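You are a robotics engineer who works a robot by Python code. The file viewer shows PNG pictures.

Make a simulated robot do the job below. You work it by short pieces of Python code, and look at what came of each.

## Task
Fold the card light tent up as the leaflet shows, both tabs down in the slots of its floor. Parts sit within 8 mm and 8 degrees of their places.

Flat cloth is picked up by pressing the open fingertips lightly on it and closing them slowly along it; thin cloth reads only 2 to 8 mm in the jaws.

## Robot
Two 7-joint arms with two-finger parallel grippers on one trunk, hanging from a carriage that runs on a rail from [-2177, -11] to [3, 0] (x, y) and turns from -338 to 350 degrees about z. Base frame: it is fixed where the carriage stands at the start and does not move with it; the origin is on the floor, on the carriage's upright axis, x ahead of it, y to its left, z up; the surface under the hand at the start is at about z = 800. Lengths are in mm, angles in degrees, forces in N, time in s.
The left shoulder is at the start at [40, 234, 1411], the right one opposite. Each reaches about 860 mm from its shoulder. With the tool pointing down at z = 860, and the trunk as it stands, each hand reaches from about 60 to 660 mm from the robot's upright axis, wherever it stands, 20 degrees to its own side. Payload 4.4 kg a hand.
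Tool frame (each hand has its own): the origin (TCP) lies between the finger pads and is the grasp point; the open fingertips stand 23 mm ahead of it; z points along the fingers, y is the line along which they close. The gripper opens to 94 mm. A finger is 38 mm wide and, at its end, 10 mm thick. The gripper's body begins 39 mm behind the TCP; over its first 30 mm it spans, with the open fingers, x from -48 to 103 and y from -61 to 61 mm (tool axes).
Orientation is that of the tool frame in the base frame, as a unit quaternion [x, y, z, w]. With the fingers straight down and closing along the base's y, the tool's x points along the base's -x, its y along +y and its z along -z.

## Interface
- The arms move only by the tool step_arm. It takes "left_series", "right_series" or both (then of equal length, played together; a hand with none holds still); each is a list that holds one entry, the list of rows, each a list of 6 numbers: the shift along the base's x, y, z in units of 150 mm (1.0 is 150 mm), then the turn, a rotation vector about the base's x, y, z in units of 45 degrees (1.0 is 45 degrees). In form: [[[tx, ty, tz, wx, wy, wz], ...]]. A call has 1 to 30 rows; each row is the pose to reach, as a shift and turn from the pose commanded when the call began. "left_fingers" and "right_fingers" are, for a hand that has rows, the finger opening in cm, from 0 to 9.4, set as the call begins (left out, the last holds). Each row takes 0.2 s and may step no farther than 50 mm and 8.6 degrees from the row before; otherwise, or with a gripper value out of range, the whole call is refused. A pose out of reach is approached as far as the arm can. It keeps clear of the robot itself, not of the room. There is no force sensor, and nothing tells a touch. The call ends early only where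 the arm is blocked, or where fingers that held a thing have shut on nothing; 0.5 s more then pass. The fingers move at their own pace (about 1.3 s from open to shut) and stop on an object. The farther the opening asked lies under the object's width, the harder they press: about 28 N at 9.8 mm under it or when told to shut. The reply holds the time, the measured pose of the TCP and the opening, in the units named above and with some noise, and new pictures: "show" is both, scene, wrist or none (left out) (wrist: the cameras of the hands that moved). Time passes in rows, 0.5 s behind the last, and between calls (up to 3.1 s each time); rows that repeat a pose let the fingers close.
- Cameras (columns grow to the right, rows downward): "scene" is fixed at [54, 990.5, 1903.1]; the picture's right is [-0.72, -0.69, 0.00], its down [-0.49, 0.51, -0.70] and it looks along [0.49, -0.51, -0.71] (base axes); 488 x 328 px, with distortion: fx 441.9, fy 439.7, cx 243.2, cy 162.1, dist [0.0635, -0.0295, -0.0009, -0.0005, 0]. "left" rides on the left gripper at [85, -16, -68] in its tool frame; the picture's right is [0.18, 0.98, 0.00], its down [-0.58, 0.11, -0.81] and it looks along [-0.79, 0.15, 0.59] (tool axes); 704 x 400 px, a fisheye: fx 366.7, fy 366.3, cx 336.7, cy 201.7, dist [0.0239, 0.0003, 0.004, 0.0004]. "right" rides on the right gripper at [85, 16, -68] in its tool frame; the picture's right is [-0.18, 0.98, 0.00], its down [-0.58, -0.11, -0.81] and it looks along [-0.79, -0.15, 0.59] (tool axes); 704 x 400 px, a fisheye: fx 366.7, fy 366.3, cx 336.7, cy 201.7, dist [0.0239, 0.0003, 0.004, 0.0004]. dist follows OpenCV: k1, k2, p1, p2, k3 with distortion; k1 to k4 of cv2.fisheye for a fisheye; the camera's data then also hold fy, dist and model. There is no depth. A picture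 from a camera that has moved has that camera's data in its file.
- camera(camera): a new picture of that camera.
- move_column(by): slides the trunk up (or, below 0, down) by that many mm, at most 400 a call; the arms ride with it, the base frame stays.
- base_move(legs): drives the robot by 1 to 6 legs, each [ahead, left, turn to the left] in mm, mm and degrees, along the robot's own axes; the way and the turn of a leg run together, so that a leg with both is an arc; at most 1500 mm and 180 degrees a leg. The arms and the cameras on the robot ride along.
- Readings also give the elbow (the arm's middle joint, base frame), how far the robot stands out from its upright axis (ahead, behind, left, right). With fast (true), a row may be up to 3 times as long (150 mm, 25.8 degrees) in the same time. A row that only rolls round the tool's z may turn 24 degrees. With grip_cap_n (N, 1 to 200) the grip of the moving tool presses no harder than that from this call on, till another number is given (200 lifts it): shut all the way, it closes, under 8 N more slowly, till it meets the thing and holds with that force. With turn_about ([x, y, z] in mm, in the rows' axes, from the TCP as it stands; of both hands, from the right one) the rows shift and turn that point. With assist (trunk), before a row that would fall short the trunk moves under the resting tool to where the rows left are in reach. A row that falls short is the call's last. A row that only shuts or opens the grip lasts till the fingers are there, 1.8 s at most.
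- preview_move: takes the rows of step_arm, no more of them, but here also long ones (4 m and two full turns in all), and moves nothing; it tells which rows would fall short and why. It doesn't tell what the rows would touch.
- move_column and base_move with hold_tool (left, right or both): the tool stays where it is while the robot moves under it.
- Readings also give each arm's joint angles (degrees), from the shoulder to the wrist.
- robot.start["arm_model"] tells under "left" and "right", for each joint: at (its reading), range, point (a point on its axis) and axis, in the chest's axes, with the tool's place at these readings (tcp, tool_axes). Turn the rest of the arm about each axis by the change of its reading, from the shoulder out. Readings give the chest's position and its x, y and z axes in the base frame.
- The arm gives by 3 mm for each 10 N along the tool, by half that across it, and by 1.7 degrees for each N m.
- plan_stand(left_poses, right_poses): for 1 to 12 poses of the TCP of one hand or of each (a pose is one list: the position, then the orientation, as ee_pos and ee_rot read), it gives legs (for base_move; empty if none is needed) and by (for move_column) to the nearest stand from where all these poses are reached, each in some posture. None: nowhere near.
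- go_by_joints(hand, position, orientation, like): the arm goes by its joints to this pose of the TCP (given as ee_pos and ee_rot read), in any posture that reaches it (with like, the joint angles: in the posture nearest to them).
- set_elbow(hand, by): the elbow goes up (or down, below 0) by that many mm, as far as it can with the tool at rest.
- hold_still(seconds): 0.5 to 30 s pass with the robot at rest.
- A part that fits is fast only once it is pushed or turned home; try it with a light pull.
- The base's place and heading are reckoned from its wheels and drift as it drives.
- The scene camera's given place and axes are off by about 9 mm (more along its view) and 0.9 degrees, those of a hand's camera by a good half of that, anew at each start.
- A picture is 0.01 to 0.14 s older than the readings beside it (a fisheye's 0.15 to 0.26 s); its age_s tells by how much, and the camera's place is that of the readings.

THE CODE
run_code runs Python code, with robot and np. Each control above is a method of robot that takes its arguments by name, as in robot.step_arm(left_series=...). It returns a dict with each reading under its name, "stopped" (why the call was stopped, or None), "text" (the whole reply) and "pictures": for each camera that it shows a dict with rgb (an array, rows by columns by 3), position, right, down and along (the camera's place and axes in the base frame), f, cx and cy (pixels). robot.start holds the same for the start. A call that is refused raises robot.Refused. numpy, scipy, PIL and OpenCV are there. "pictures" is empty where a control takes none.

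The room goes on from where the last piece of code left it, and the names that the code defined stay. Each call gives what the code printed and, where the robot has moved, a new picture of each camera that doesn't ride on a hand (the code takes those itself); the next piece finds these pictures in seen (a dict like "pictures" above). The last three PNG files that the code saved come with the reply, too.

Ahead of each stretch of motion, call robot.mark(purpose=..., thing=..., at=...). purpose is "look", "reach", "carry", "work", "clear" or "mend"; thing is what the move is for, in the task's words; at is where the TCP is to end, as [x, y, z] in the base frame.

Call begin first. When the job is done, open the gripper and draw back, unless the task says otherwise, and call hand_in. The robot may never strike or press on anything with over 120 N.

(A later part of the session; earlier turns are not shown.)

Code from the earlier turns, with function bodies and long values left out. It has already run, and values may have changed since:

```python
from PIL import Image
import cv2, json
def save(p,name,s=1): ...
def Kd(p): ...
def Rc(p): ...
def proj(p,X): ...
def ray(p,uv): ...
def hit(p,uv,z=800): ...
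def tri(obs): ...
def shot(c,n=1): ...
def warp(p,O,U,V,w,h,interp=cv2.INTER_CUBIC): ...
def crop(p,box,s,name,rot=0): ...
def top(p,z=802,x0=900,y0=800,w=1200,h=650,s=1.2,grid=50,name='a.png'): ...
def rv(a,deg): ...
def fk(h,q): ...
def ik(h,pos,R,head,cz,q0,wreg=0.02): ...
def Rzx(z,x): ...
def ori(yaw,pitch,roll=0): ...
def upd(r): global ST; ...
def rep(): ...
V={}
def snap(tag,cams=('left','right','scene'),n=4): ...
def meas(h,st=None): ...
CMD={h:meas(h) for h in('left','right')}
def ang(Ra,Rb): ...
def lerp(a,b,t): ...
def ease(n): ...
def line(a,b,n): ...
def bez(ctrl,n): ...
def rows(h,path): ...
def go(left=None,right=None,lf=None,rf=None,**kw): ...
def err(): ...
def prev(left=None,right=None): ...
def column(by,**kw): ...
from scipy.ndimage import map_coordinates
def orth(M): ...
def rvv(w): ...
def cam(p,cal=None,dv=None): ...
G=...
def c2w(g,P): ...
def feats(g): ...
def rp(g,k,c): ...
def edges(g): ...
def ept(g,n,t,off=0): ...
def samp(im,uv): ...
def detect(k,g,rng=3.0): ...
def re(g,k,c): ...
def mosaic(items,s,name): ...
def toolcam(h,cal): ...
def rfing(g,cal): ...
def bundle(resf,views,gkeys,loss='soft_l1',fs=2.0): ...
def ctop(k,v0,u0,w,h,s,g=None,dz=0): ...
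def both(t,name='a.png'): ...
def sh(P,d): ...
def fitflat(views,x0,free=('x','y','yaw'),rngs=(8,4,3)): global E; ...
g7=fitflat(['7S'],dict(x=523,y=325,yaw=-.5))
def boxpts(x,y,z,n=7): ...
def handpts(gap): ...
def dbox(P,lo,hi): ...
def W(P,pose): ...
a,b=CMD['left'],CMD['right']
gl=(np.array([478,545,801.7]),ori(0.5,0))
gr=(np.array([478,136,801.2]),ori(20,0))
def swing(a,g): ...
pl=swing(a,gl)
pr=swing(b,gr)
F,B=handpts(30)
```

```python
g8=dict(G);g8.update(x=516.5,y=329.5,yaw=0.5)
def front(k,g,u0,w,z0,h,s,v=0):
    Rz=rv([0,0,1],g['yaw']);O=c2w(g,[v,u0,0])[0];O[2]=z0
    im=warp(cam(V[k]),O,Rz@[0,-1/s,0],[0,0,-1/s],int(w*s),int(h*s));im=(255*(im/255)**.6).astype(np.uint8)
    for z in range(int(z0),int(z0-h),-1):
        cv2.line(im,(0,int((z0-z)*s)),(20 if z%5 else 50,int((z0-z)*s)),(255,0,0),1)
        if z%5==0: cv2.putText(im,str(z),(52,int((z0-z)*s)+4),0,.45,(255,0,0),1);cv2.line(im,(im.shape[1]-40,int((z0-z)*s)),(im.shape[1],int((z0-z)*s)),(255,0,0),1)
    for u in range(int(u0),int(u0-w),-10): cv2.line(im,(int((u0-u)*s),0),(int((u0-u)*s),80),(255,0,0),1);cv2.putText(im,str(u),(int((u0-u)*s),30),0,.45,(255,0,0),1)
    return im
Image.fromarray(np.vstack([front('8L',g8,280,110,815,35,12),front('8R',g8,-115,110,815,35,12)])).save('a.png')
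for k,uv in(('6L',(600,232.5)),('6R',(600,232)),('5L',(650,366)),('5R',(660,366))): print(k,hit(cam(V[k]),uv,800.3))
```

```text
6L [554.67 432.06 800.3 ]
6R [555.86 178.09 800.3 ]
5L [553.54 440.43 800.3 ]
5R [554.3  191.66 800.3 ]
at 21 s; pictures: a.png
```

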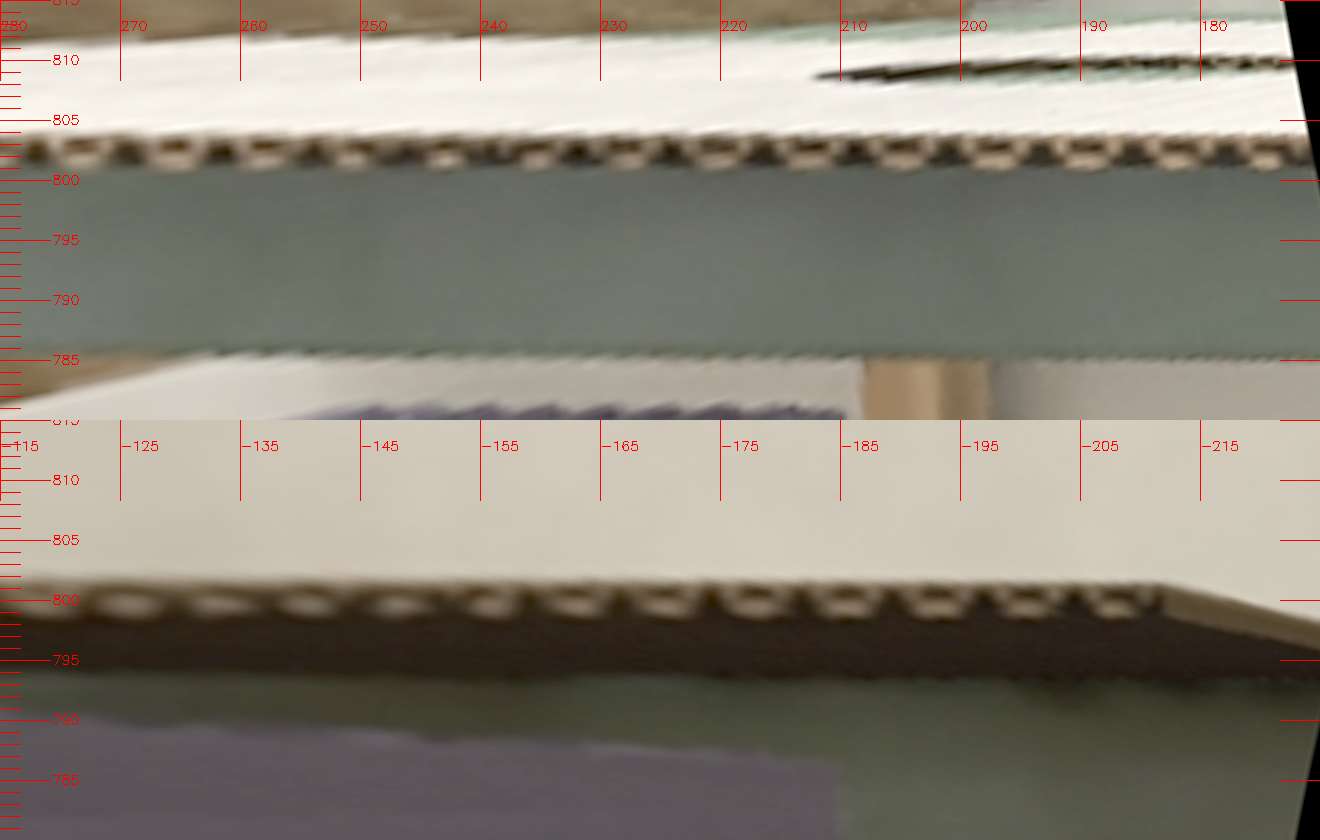

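```python
print(V['8L']['ee'][0],V['8R']['ee'][0])
dzl=802.3-V['8L']['ee'][0][2];dzr=800.0-V['8R']['ee'][0][2];print(dzl,dzr)
a,b=CMD['left'],CMD['right']
gl=(np.array([526,545,a[0][2]+dzl]),a[1]);gr=(np.array([521.5,151.5,b[0][2]+dzr]),b[1])
robot.mark(purpose='reach',thing='card light tent: roof and floor',at=gl[0].tolist())
go(line(a,gl,5),line(b,gr,5),1.8,1.8);snap('9');both('9')
print(cam(V['9L'])['position'],cam(V['9R'])['position'],V['9L']['ee'][0],V['9R']['ee'][0])
Image.fromarray(np.vstack([front('9L',g8,250,110,815,35,12),front('9R',g8,-135,110,815,35,12)])).save('b.png')
```

```text
[478.31 546.74 801.25] [478.3  135.85 801.35]
1.0486254579464003 -1.3490284285712733
left at [526.3 547.5 802.3] d [ 0.3   2.5  -0.45] dr [-0.17  0.06 -0.1 ] gap 17.9 q [21.6, 49.1, -40.5, 72.5, 59.0, 20.5, 87.1] elb [66.0, 522.9, 932.9]
right at [522.4 150.3 800.1] d [ 0.9  -1.2   0.25] dr [0.23 0.04 0.15] gap 17.9 q [44.1, 10.8, -91.5, 83.5, -49.8, -69.5, 14.5] elb [344.6, -215.8, 896.0]
stopped None chest [-0.1, -0.4, 1166.6] t 22.4
[458.52 458.49 817.43] [492.99  55.82 782.16] [526.82 546.99 802.3 ] [522.13 150.22 800.87]
at 22 s; pictures: scene, a.png, b.png
```

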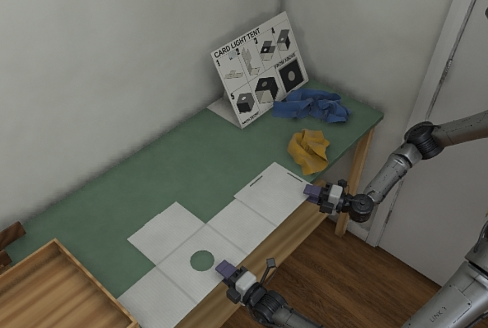

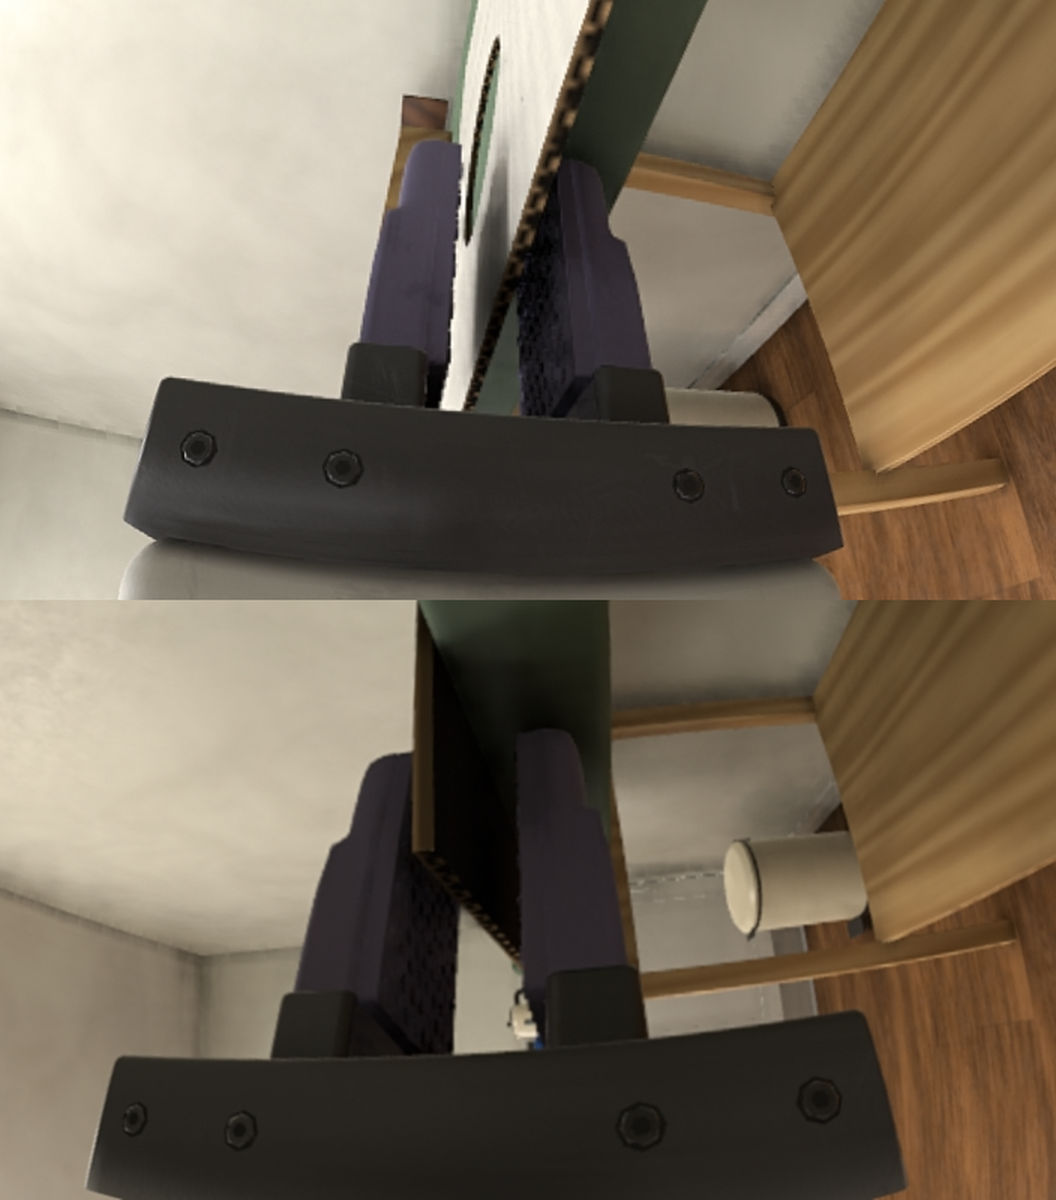

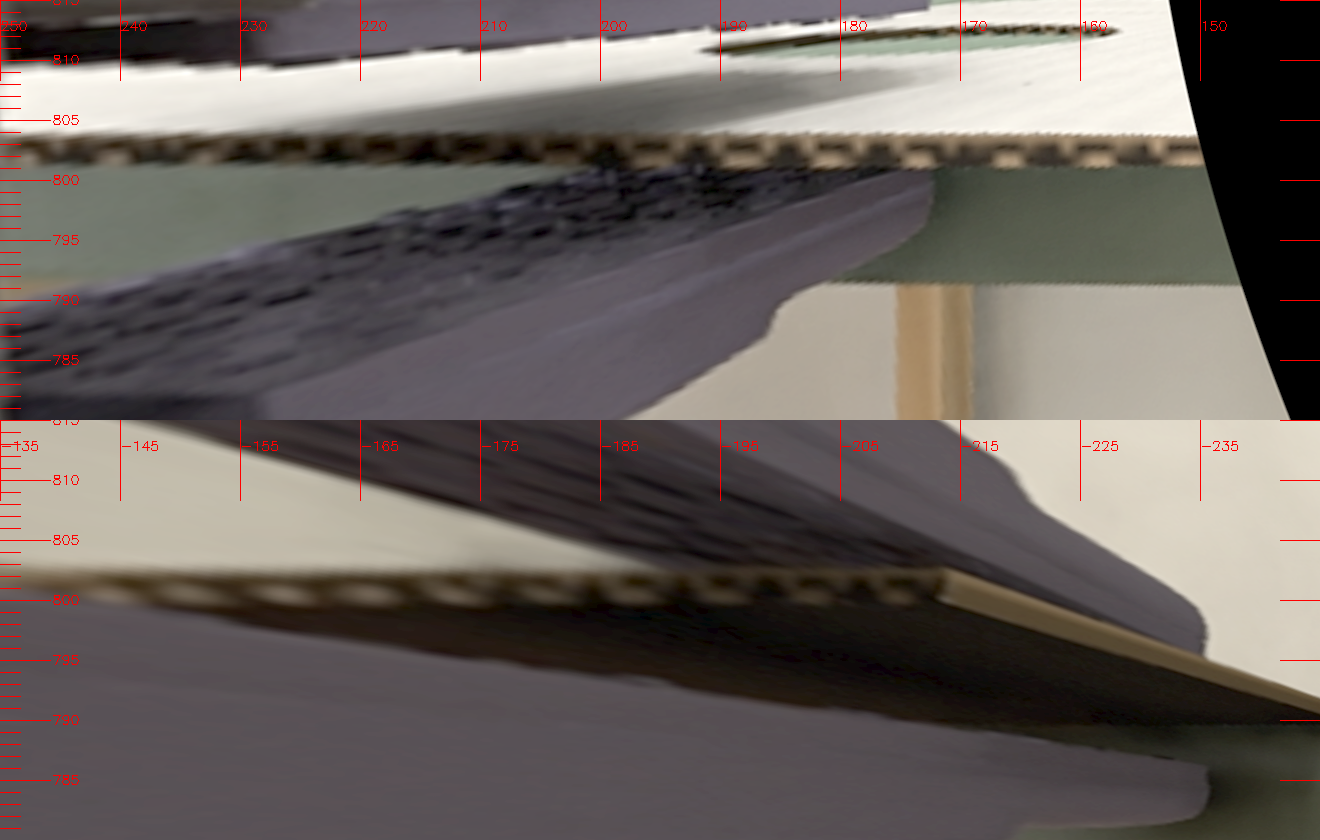

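```python
robot.mark(purpose='reach',thing='card light tent: roof and floor',at=CMD['left'][0].tolist())
go([sh(CMD['left'],[0,0,.2])],[sh(CMD['right'],[0,0,.3])],0,0);snap('10');both('10')
YAW=0.5;ex=rv([0,0,1],YAW)@[1,0,0];eu=rv([0,0,1],YAW)@[0,1,0];ez=np.array([0,0,1.])
GL=CMD['left'];UG=217.0;H1=134.5
K0=GL[0]-eu*UG
def foldpose(a1,a2):
    R1=rv(ex,a1);R2=rv(ex,a1+a2)
    return (K0+R1@eu*H1+R2@eu*(UG-H1),R2@GL[1])
p2=[foldpose(90*t,0) for t in ease(15)];p3=[foldpose(90,87*t) for t in ease(15)]
prev(p2+p3)
```

```text
left at [525.1 547.4 801.6] d [-0.9   2.4  -1.35] dr [-0.17  0.06 -0.1 ] gap 2.4 q [21.3, 49.1, -40.3, 72.8, 59.1, 20.5, 86.8] elb [65.0, 524.4, 934.5]
right at [522.2 150.5 800.9] d [ 0.7  -1.    0.75] dr [0.16 0.09 0.1 ] gap 2.5 q [44.1, 10.9, -91.5, 83.7, -49.7, -69.7, 14.3] elb [343.5, -217.6, 899.1]
stopped None chest [0.0, -0.2, 1166.6] t 23.2
every row is in reach
at 23 s; pictures: scene, a.png
```

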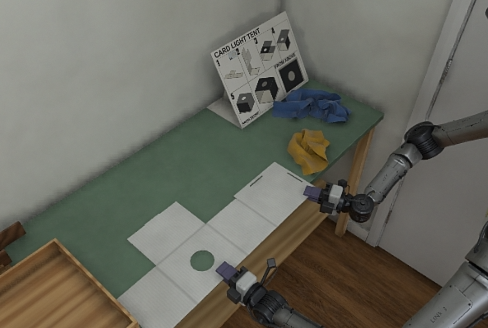

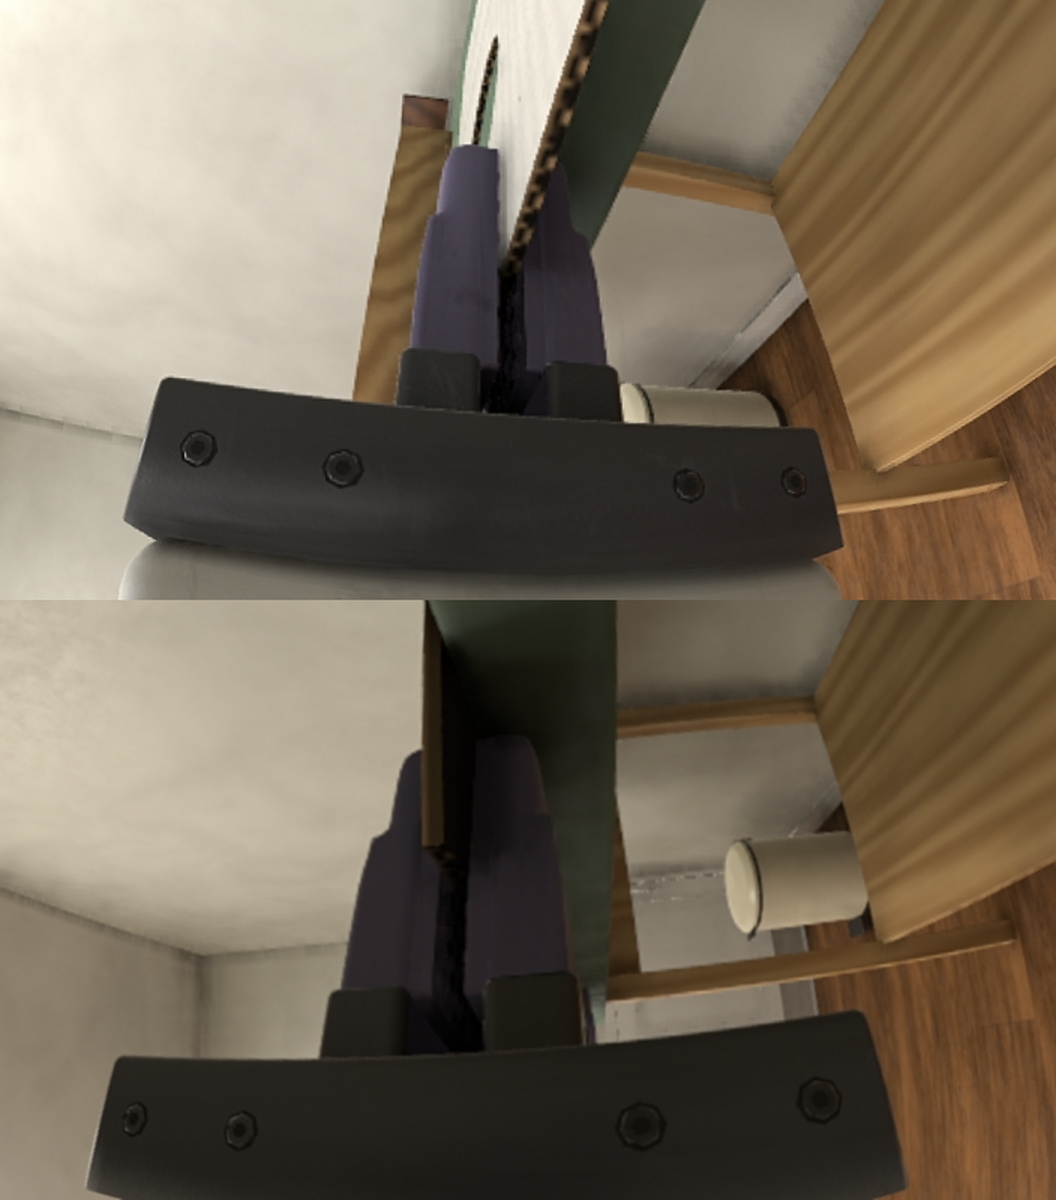

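```python
robot.mark(purpose='work',thing='card light tent: fold the first wall up (step 2)',at=foldpose(90,0)[0].tolist())
go([foldpose(40*t,0) for t in ease(12)]);snap('11');both('11')
crop(V['11S'],(60,90,400,328),4,'b.png')
```

```text
left at [525.3 496.2 941.5] d [-1.14  1.97 -0.93] dr [-0.12  0.24 -0.17] gap 2.3 q [10.9, 35.9, -3.4, 99.7, 42.2, -16.9, 45.8] elb [44.1, 468.1, 870.7]
right at [522.1 150.5 801. ] d [ 0.6  -1.    0.85] dr [ 0.42 -0.1   0.1 ] gap 2.5 q [44.0, 10.8, -91.4, 83.7, -49.9, -69.8, 14.5] elb [342.1, -212.6, 895.5]
stopped None chest [0.0, -0.4, 1166.4] t 26.0
at 26 s; pictures: scene, a.png, b.png
```

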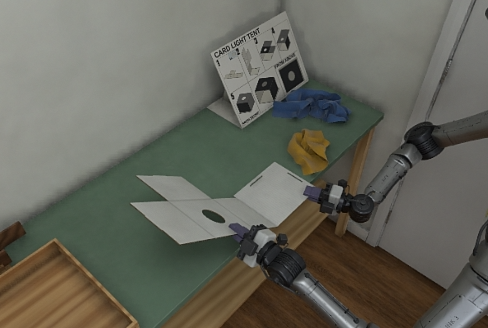

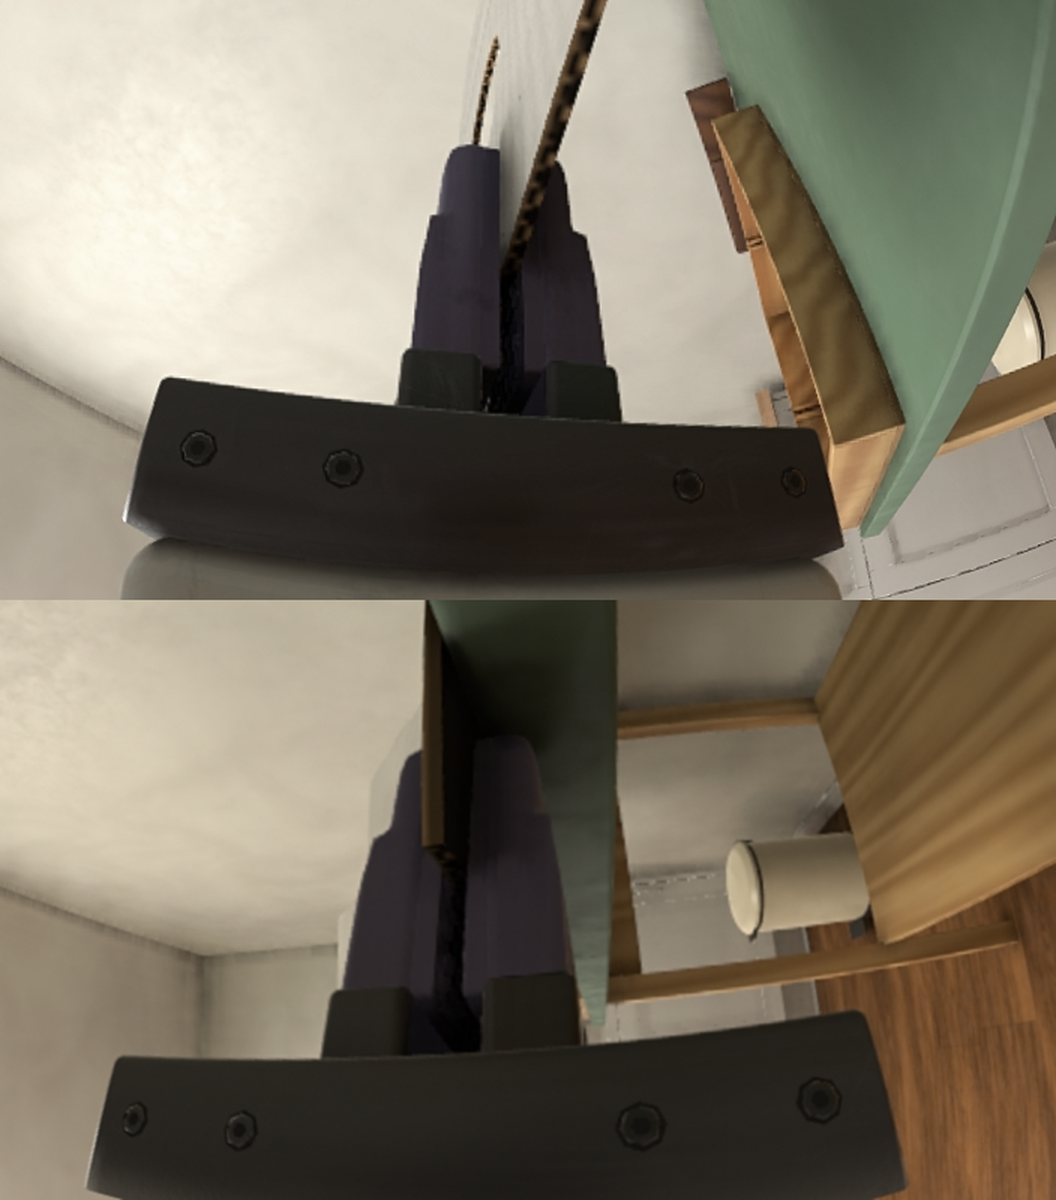

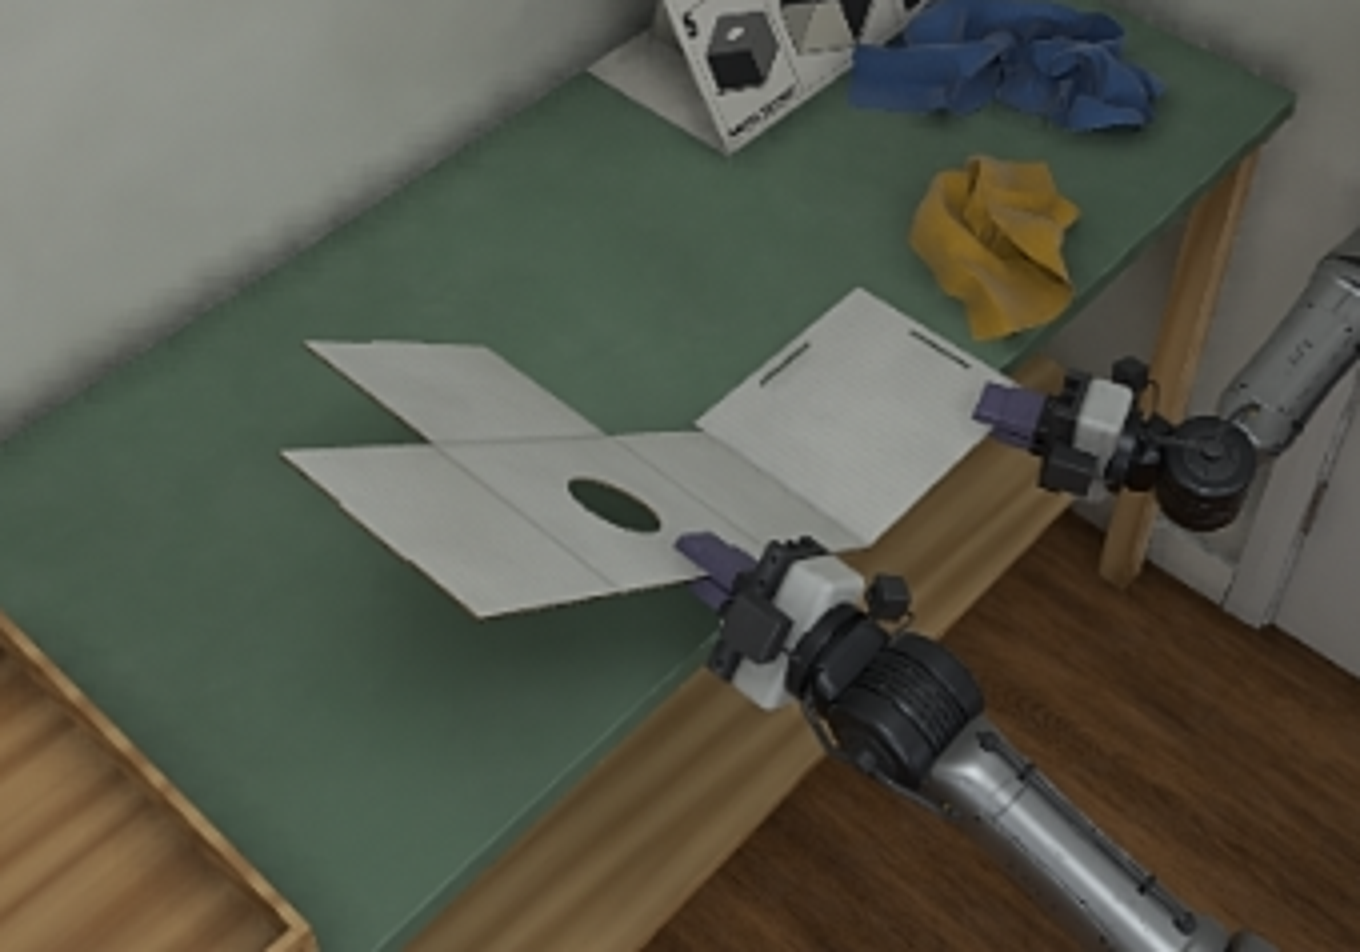

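```python
def enh(k,b,s,lo,hi):
    a=np.clip((V[k]['flt']-lo)/(hi-lo),0,1)*255
    return np.array(Image.fromarray(a.astype(np.uint8)).crop(b).resize(((b[2]-b[0])*s,(b[3]-b[1])*s),Image.BICUBIC))
Image.fromarray(np.hstack([enh('10L',(290,0,360,100),9,60,255),enh('11L',(290,0,360,100),9,170,240)])).save('a.png')
c=cam(V['10L'])
print(proj(c,c2w(g8,[[303,u,0] for u in (270,300,332)]+[[v,332,0] for v in(260,220,170)]+[[170,u,0] for u in(400,469)])))
```

```text
[[319.69  -6.4 ]
 [314.85  19.38]
 [310.21  45.01]
 [308.23  65.66]
 [306.11  88.7 ]
 [303.04 124.21]
 [294.24 176.42]
 [287.98 215.92]]
at 26 s; pictures: a.png
```

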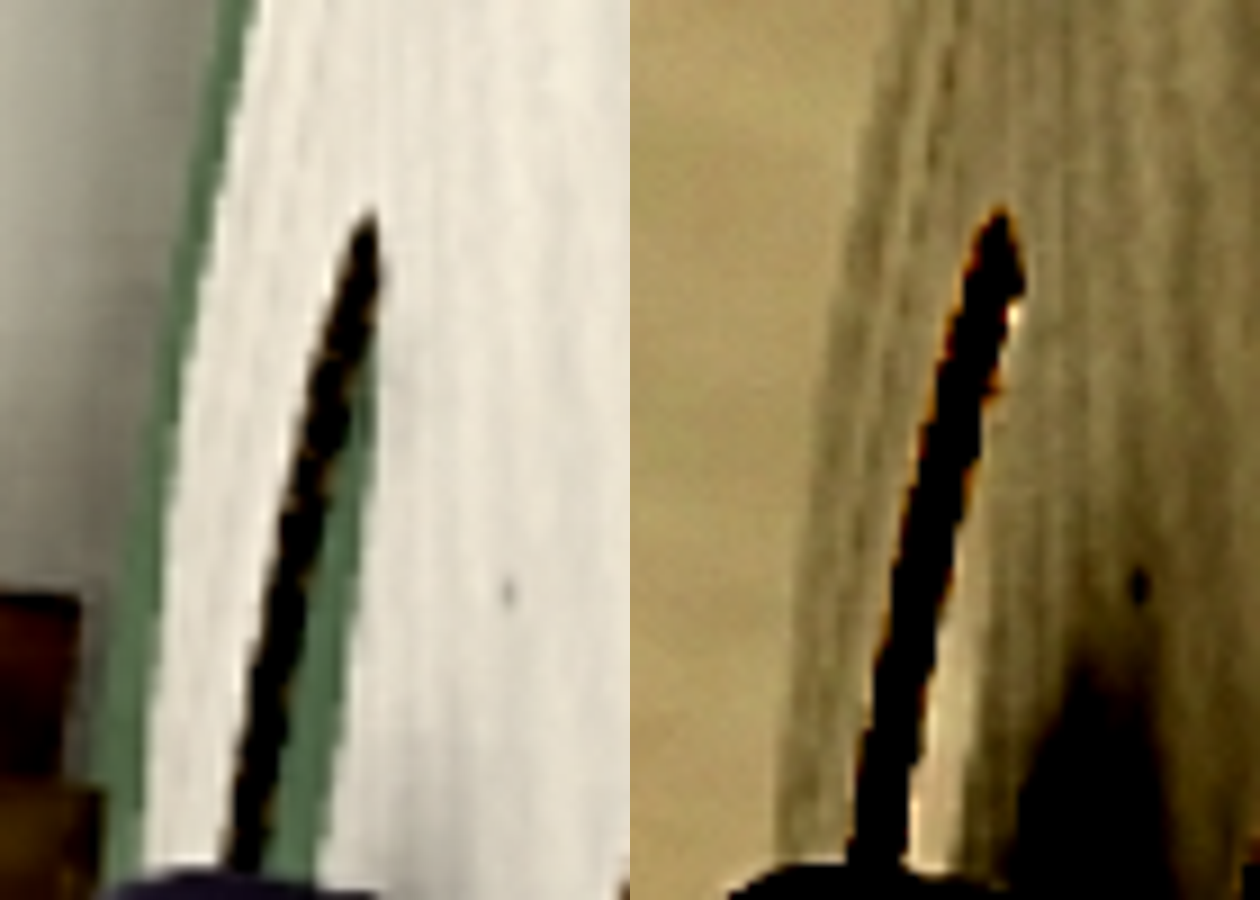

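```python
go([foldpose(40+57.5*t,0) for t in ease(16)]);snap('12');both('12')
crop(V['12S'],(100,40,440,278),4,'b.png')
p3=[foldpose(97.5-7.5*min(1,t*1.3),100*t) for t in ease(24)]+[foldpose(90,100-12*t) for t in ease(5)]
prev(p3)
```

```text
left at [ 527.1  302.2 1017.3] d [-1.04  2.51 -0.79] dr [-0.21  0.29  0.01] gap 2.3 q [18.4, 24.2, -19.6, 121.1, -4.0, -43.8, 23.6] elb [107.0, 404.7, 847.4]
right at [520.9 151.7 801.3] d [-0.6   0.2   1.15] dr [ 0.42 -0.1   0.1 ] gap 2.5 q [44.0, 10.7, -91.4, 83.7, -49.9, -69.8, 14.4] elb [342.1, -212.6, 895.5]
stopped None chest [0.8, -0.3, 1166.9] t 29.6
every row is in reach
at 30 s; pictures: scene, a.png, b.png
```

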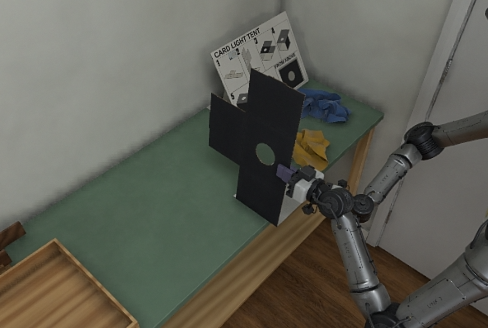

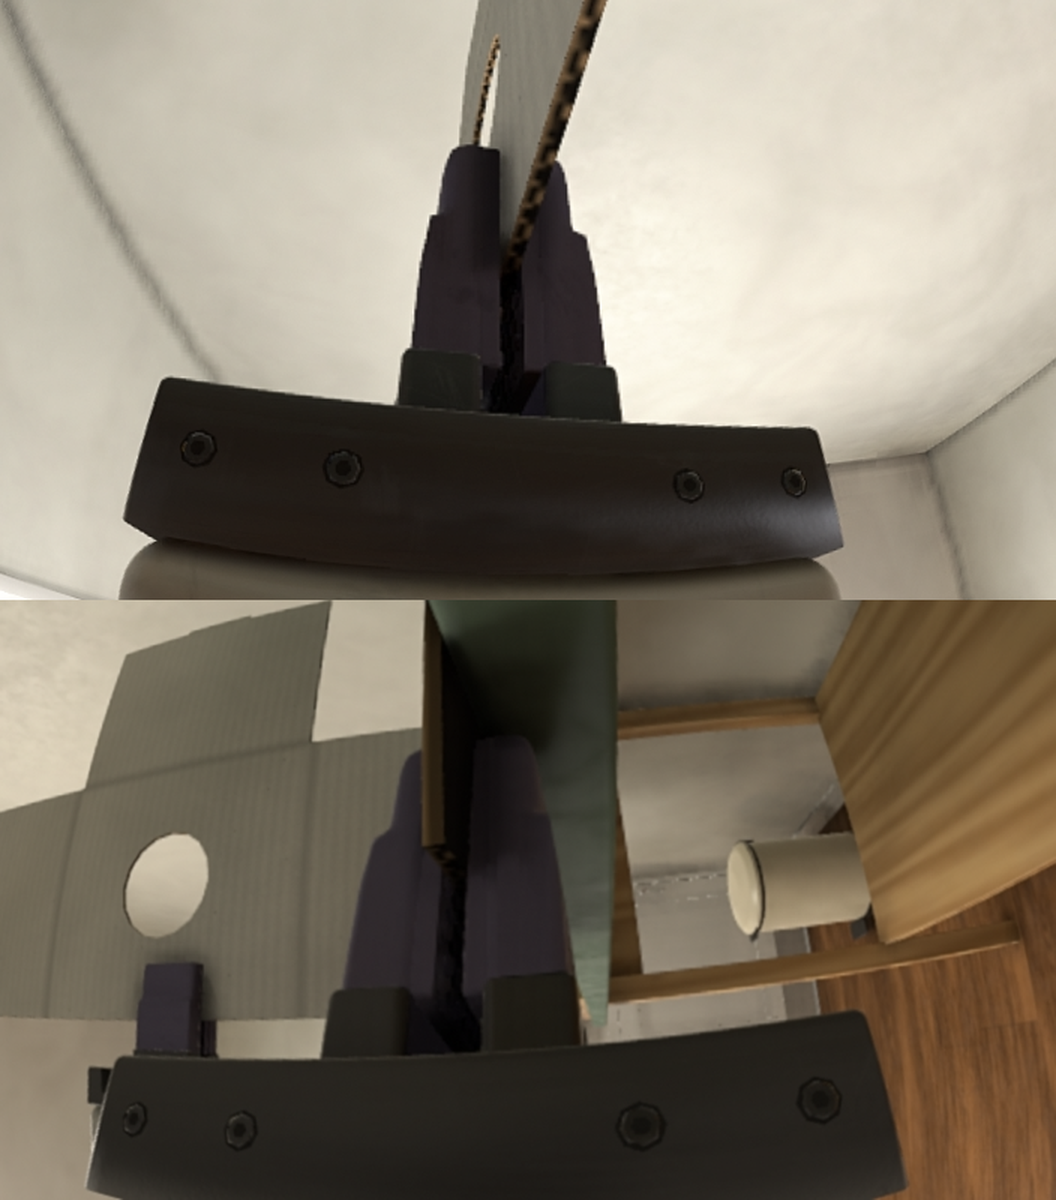

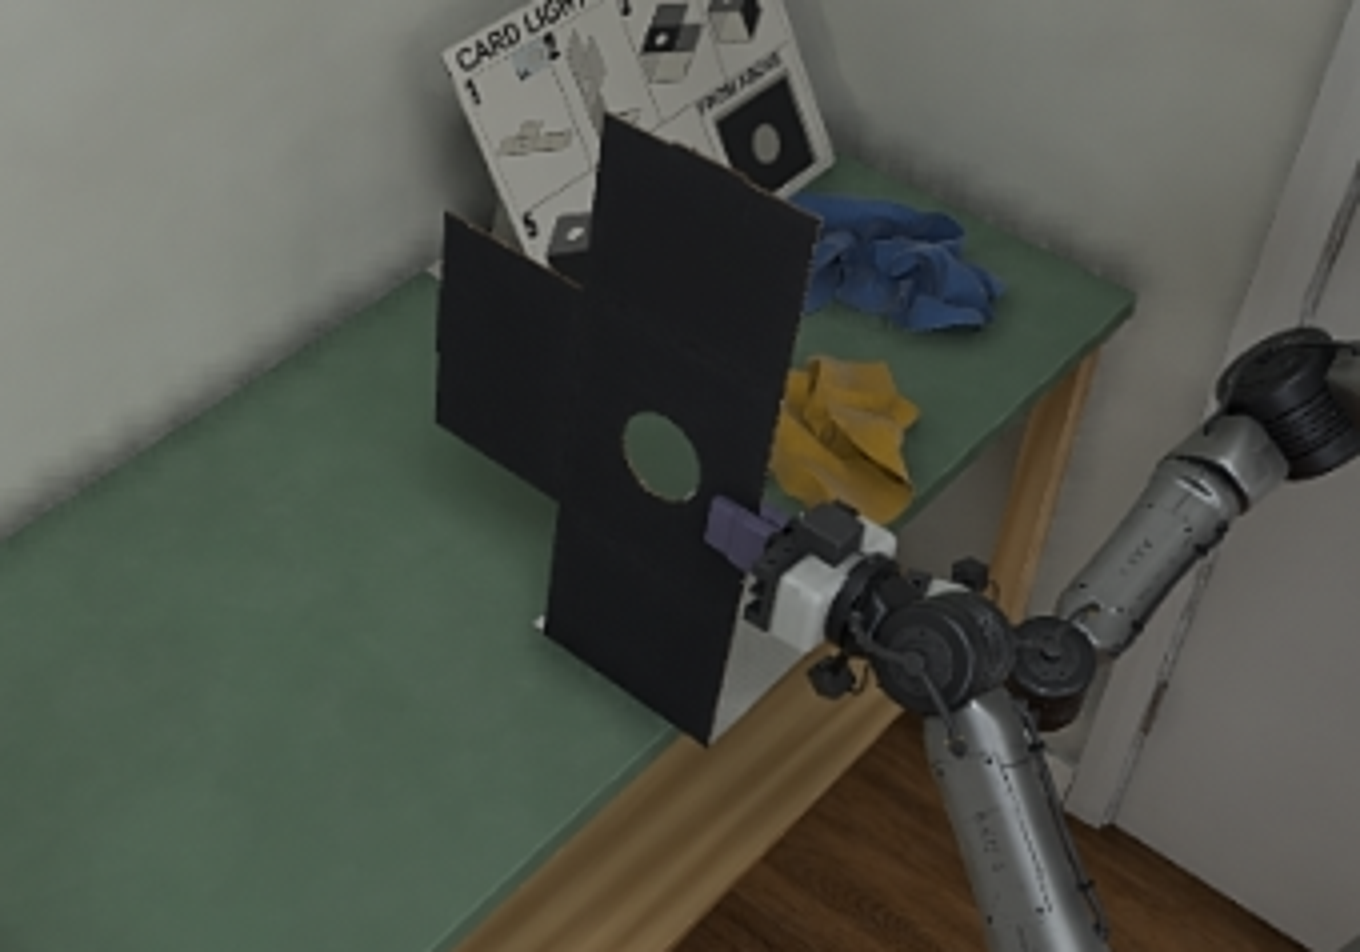

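```python
def edgecol(k,rws,f0,half=3.0):
    out=[]
    for r in rws:
        x0=f0(r);s=np.arange(x0-half,x0+half,.1);y=map_coordinates(V[k]['flt'][...,0],[np.full(len(s),r),s],order=3)
        d=np.abs(np.gradient(y));w=np.clip(d-.5*d.max(),0,None);out.append((w*s).sum()/w.sum()-x0)
    return np.median(out),np.std(out)
for k in('9L','10L','11L','12L'):
    print(k,np.array(edgecol(k,range(10,45),lambda r:318.5-r*.185,2.5)),np.array(edgecol(k,range(70,95),lambda r:308.2-(r-65.7)*.092,2.5)),np.array(edgecol(k,range(40,90),lambda r:326.3-(r-40)*.225,2.2)))
Image.fromarray(np.hstack([enh('10L',(290,0,345,100),9,60,255),enh('11L',(290,0,345,100),9,170,240),enh('12L',(290,0,345,100),9,60,255)])).save('a.png')
```

```text
9L [-0.12  0.32] [-0.21  0.32] [-0.72  0.51]
10L [-0.75  0.31] [-0.53  0.33] [-1.37  0.53]
11L [-0.1   0.34] [-0.16  0.33] [-0.69  0.42]
12L [0.2 0.3] [-0.03  0.36] [0.36 0.53]
at 30 s; pictures: a.png
```

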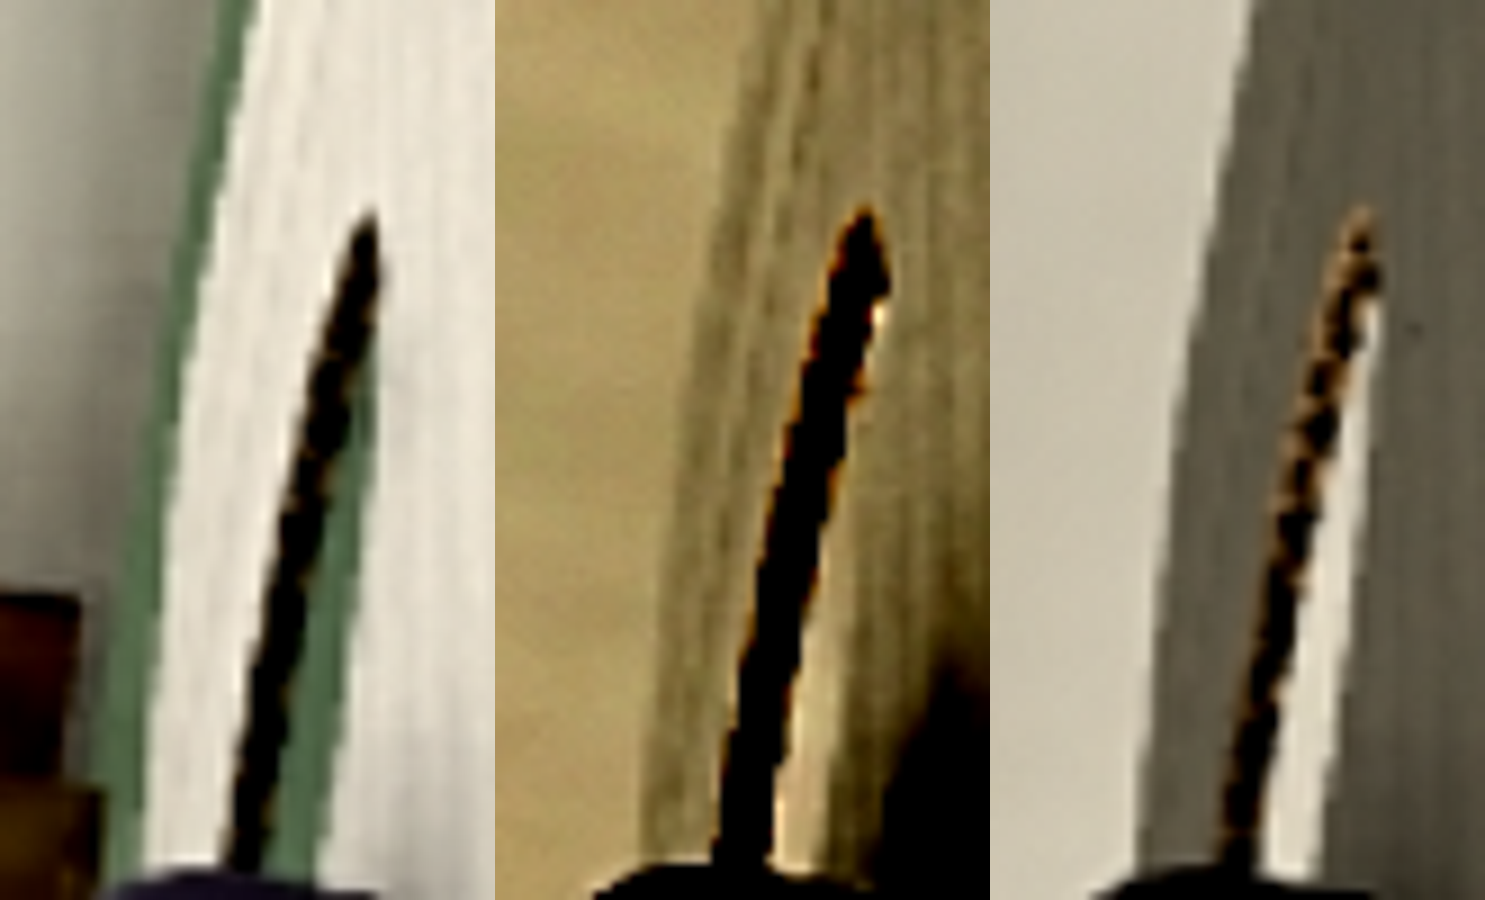

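```python
robot.mark(purpose='work',thing='card light tent: fold the roof over (step 3)',at=foldpose(90,89)[0].tolist())
go([foldpose(97.5-7.5*min(1,t*1.3),89*t) for t in ease(21)]);snap('13')
go([CMD['left']],lf=2.0);snap('14')
both('13','a.png');both('14','b.png')
Image.fromarray(np.hstack([enh(k,(180,80,380,260),4,0,200) for k in('13S','14S')])).save('c.png')
```

```text
left at [529.2 246.5 938.7] d [ 0.59  0.98 -0.19] dr [-0.03  0.    0.07] gap 2.3 q [26.3, 34.3, -48.3, 114.4, -33.7, -46.7, -17.6] elb [122.8, 454.8, 882.6]
right at [522.4 151.8 802.2] d [0.9  0.3  2.05] dr [-0.02  0.11 -0.19] gap 2.5 q [44.1, 10.6, -91.3, 83.7, -49.6, -70.0, 13.9] elb [344.8, -215.2, 896.8]
stopped None chest [0.9, -0.1, 1166.4] t 34.2
left at [528.3 245.7 938. ] d [-0.31  0.18 -0.89] dr [-0.03  0.    0.07] gap 20.1 q [26.2, 34.3, -48.3, 114.5, -33.7, -46.8, -17.7] elb [122.8, 454.8, 882.6]
right at [522.3 151.6 802.1] d [0.8  0.1  1.95] dr [ 0.02 -0.11  0.04] gap 2.5 q [44.1, 10.7, -91.4, 83.7, -49.7, -69.8, 14.0] elb [342.2, -213.8, 896.1]
stopped None chest [1.0, -0.1, 1166.4] t 34.9
at 35 s; pictures: scene, a.png, b.png, c.png
```

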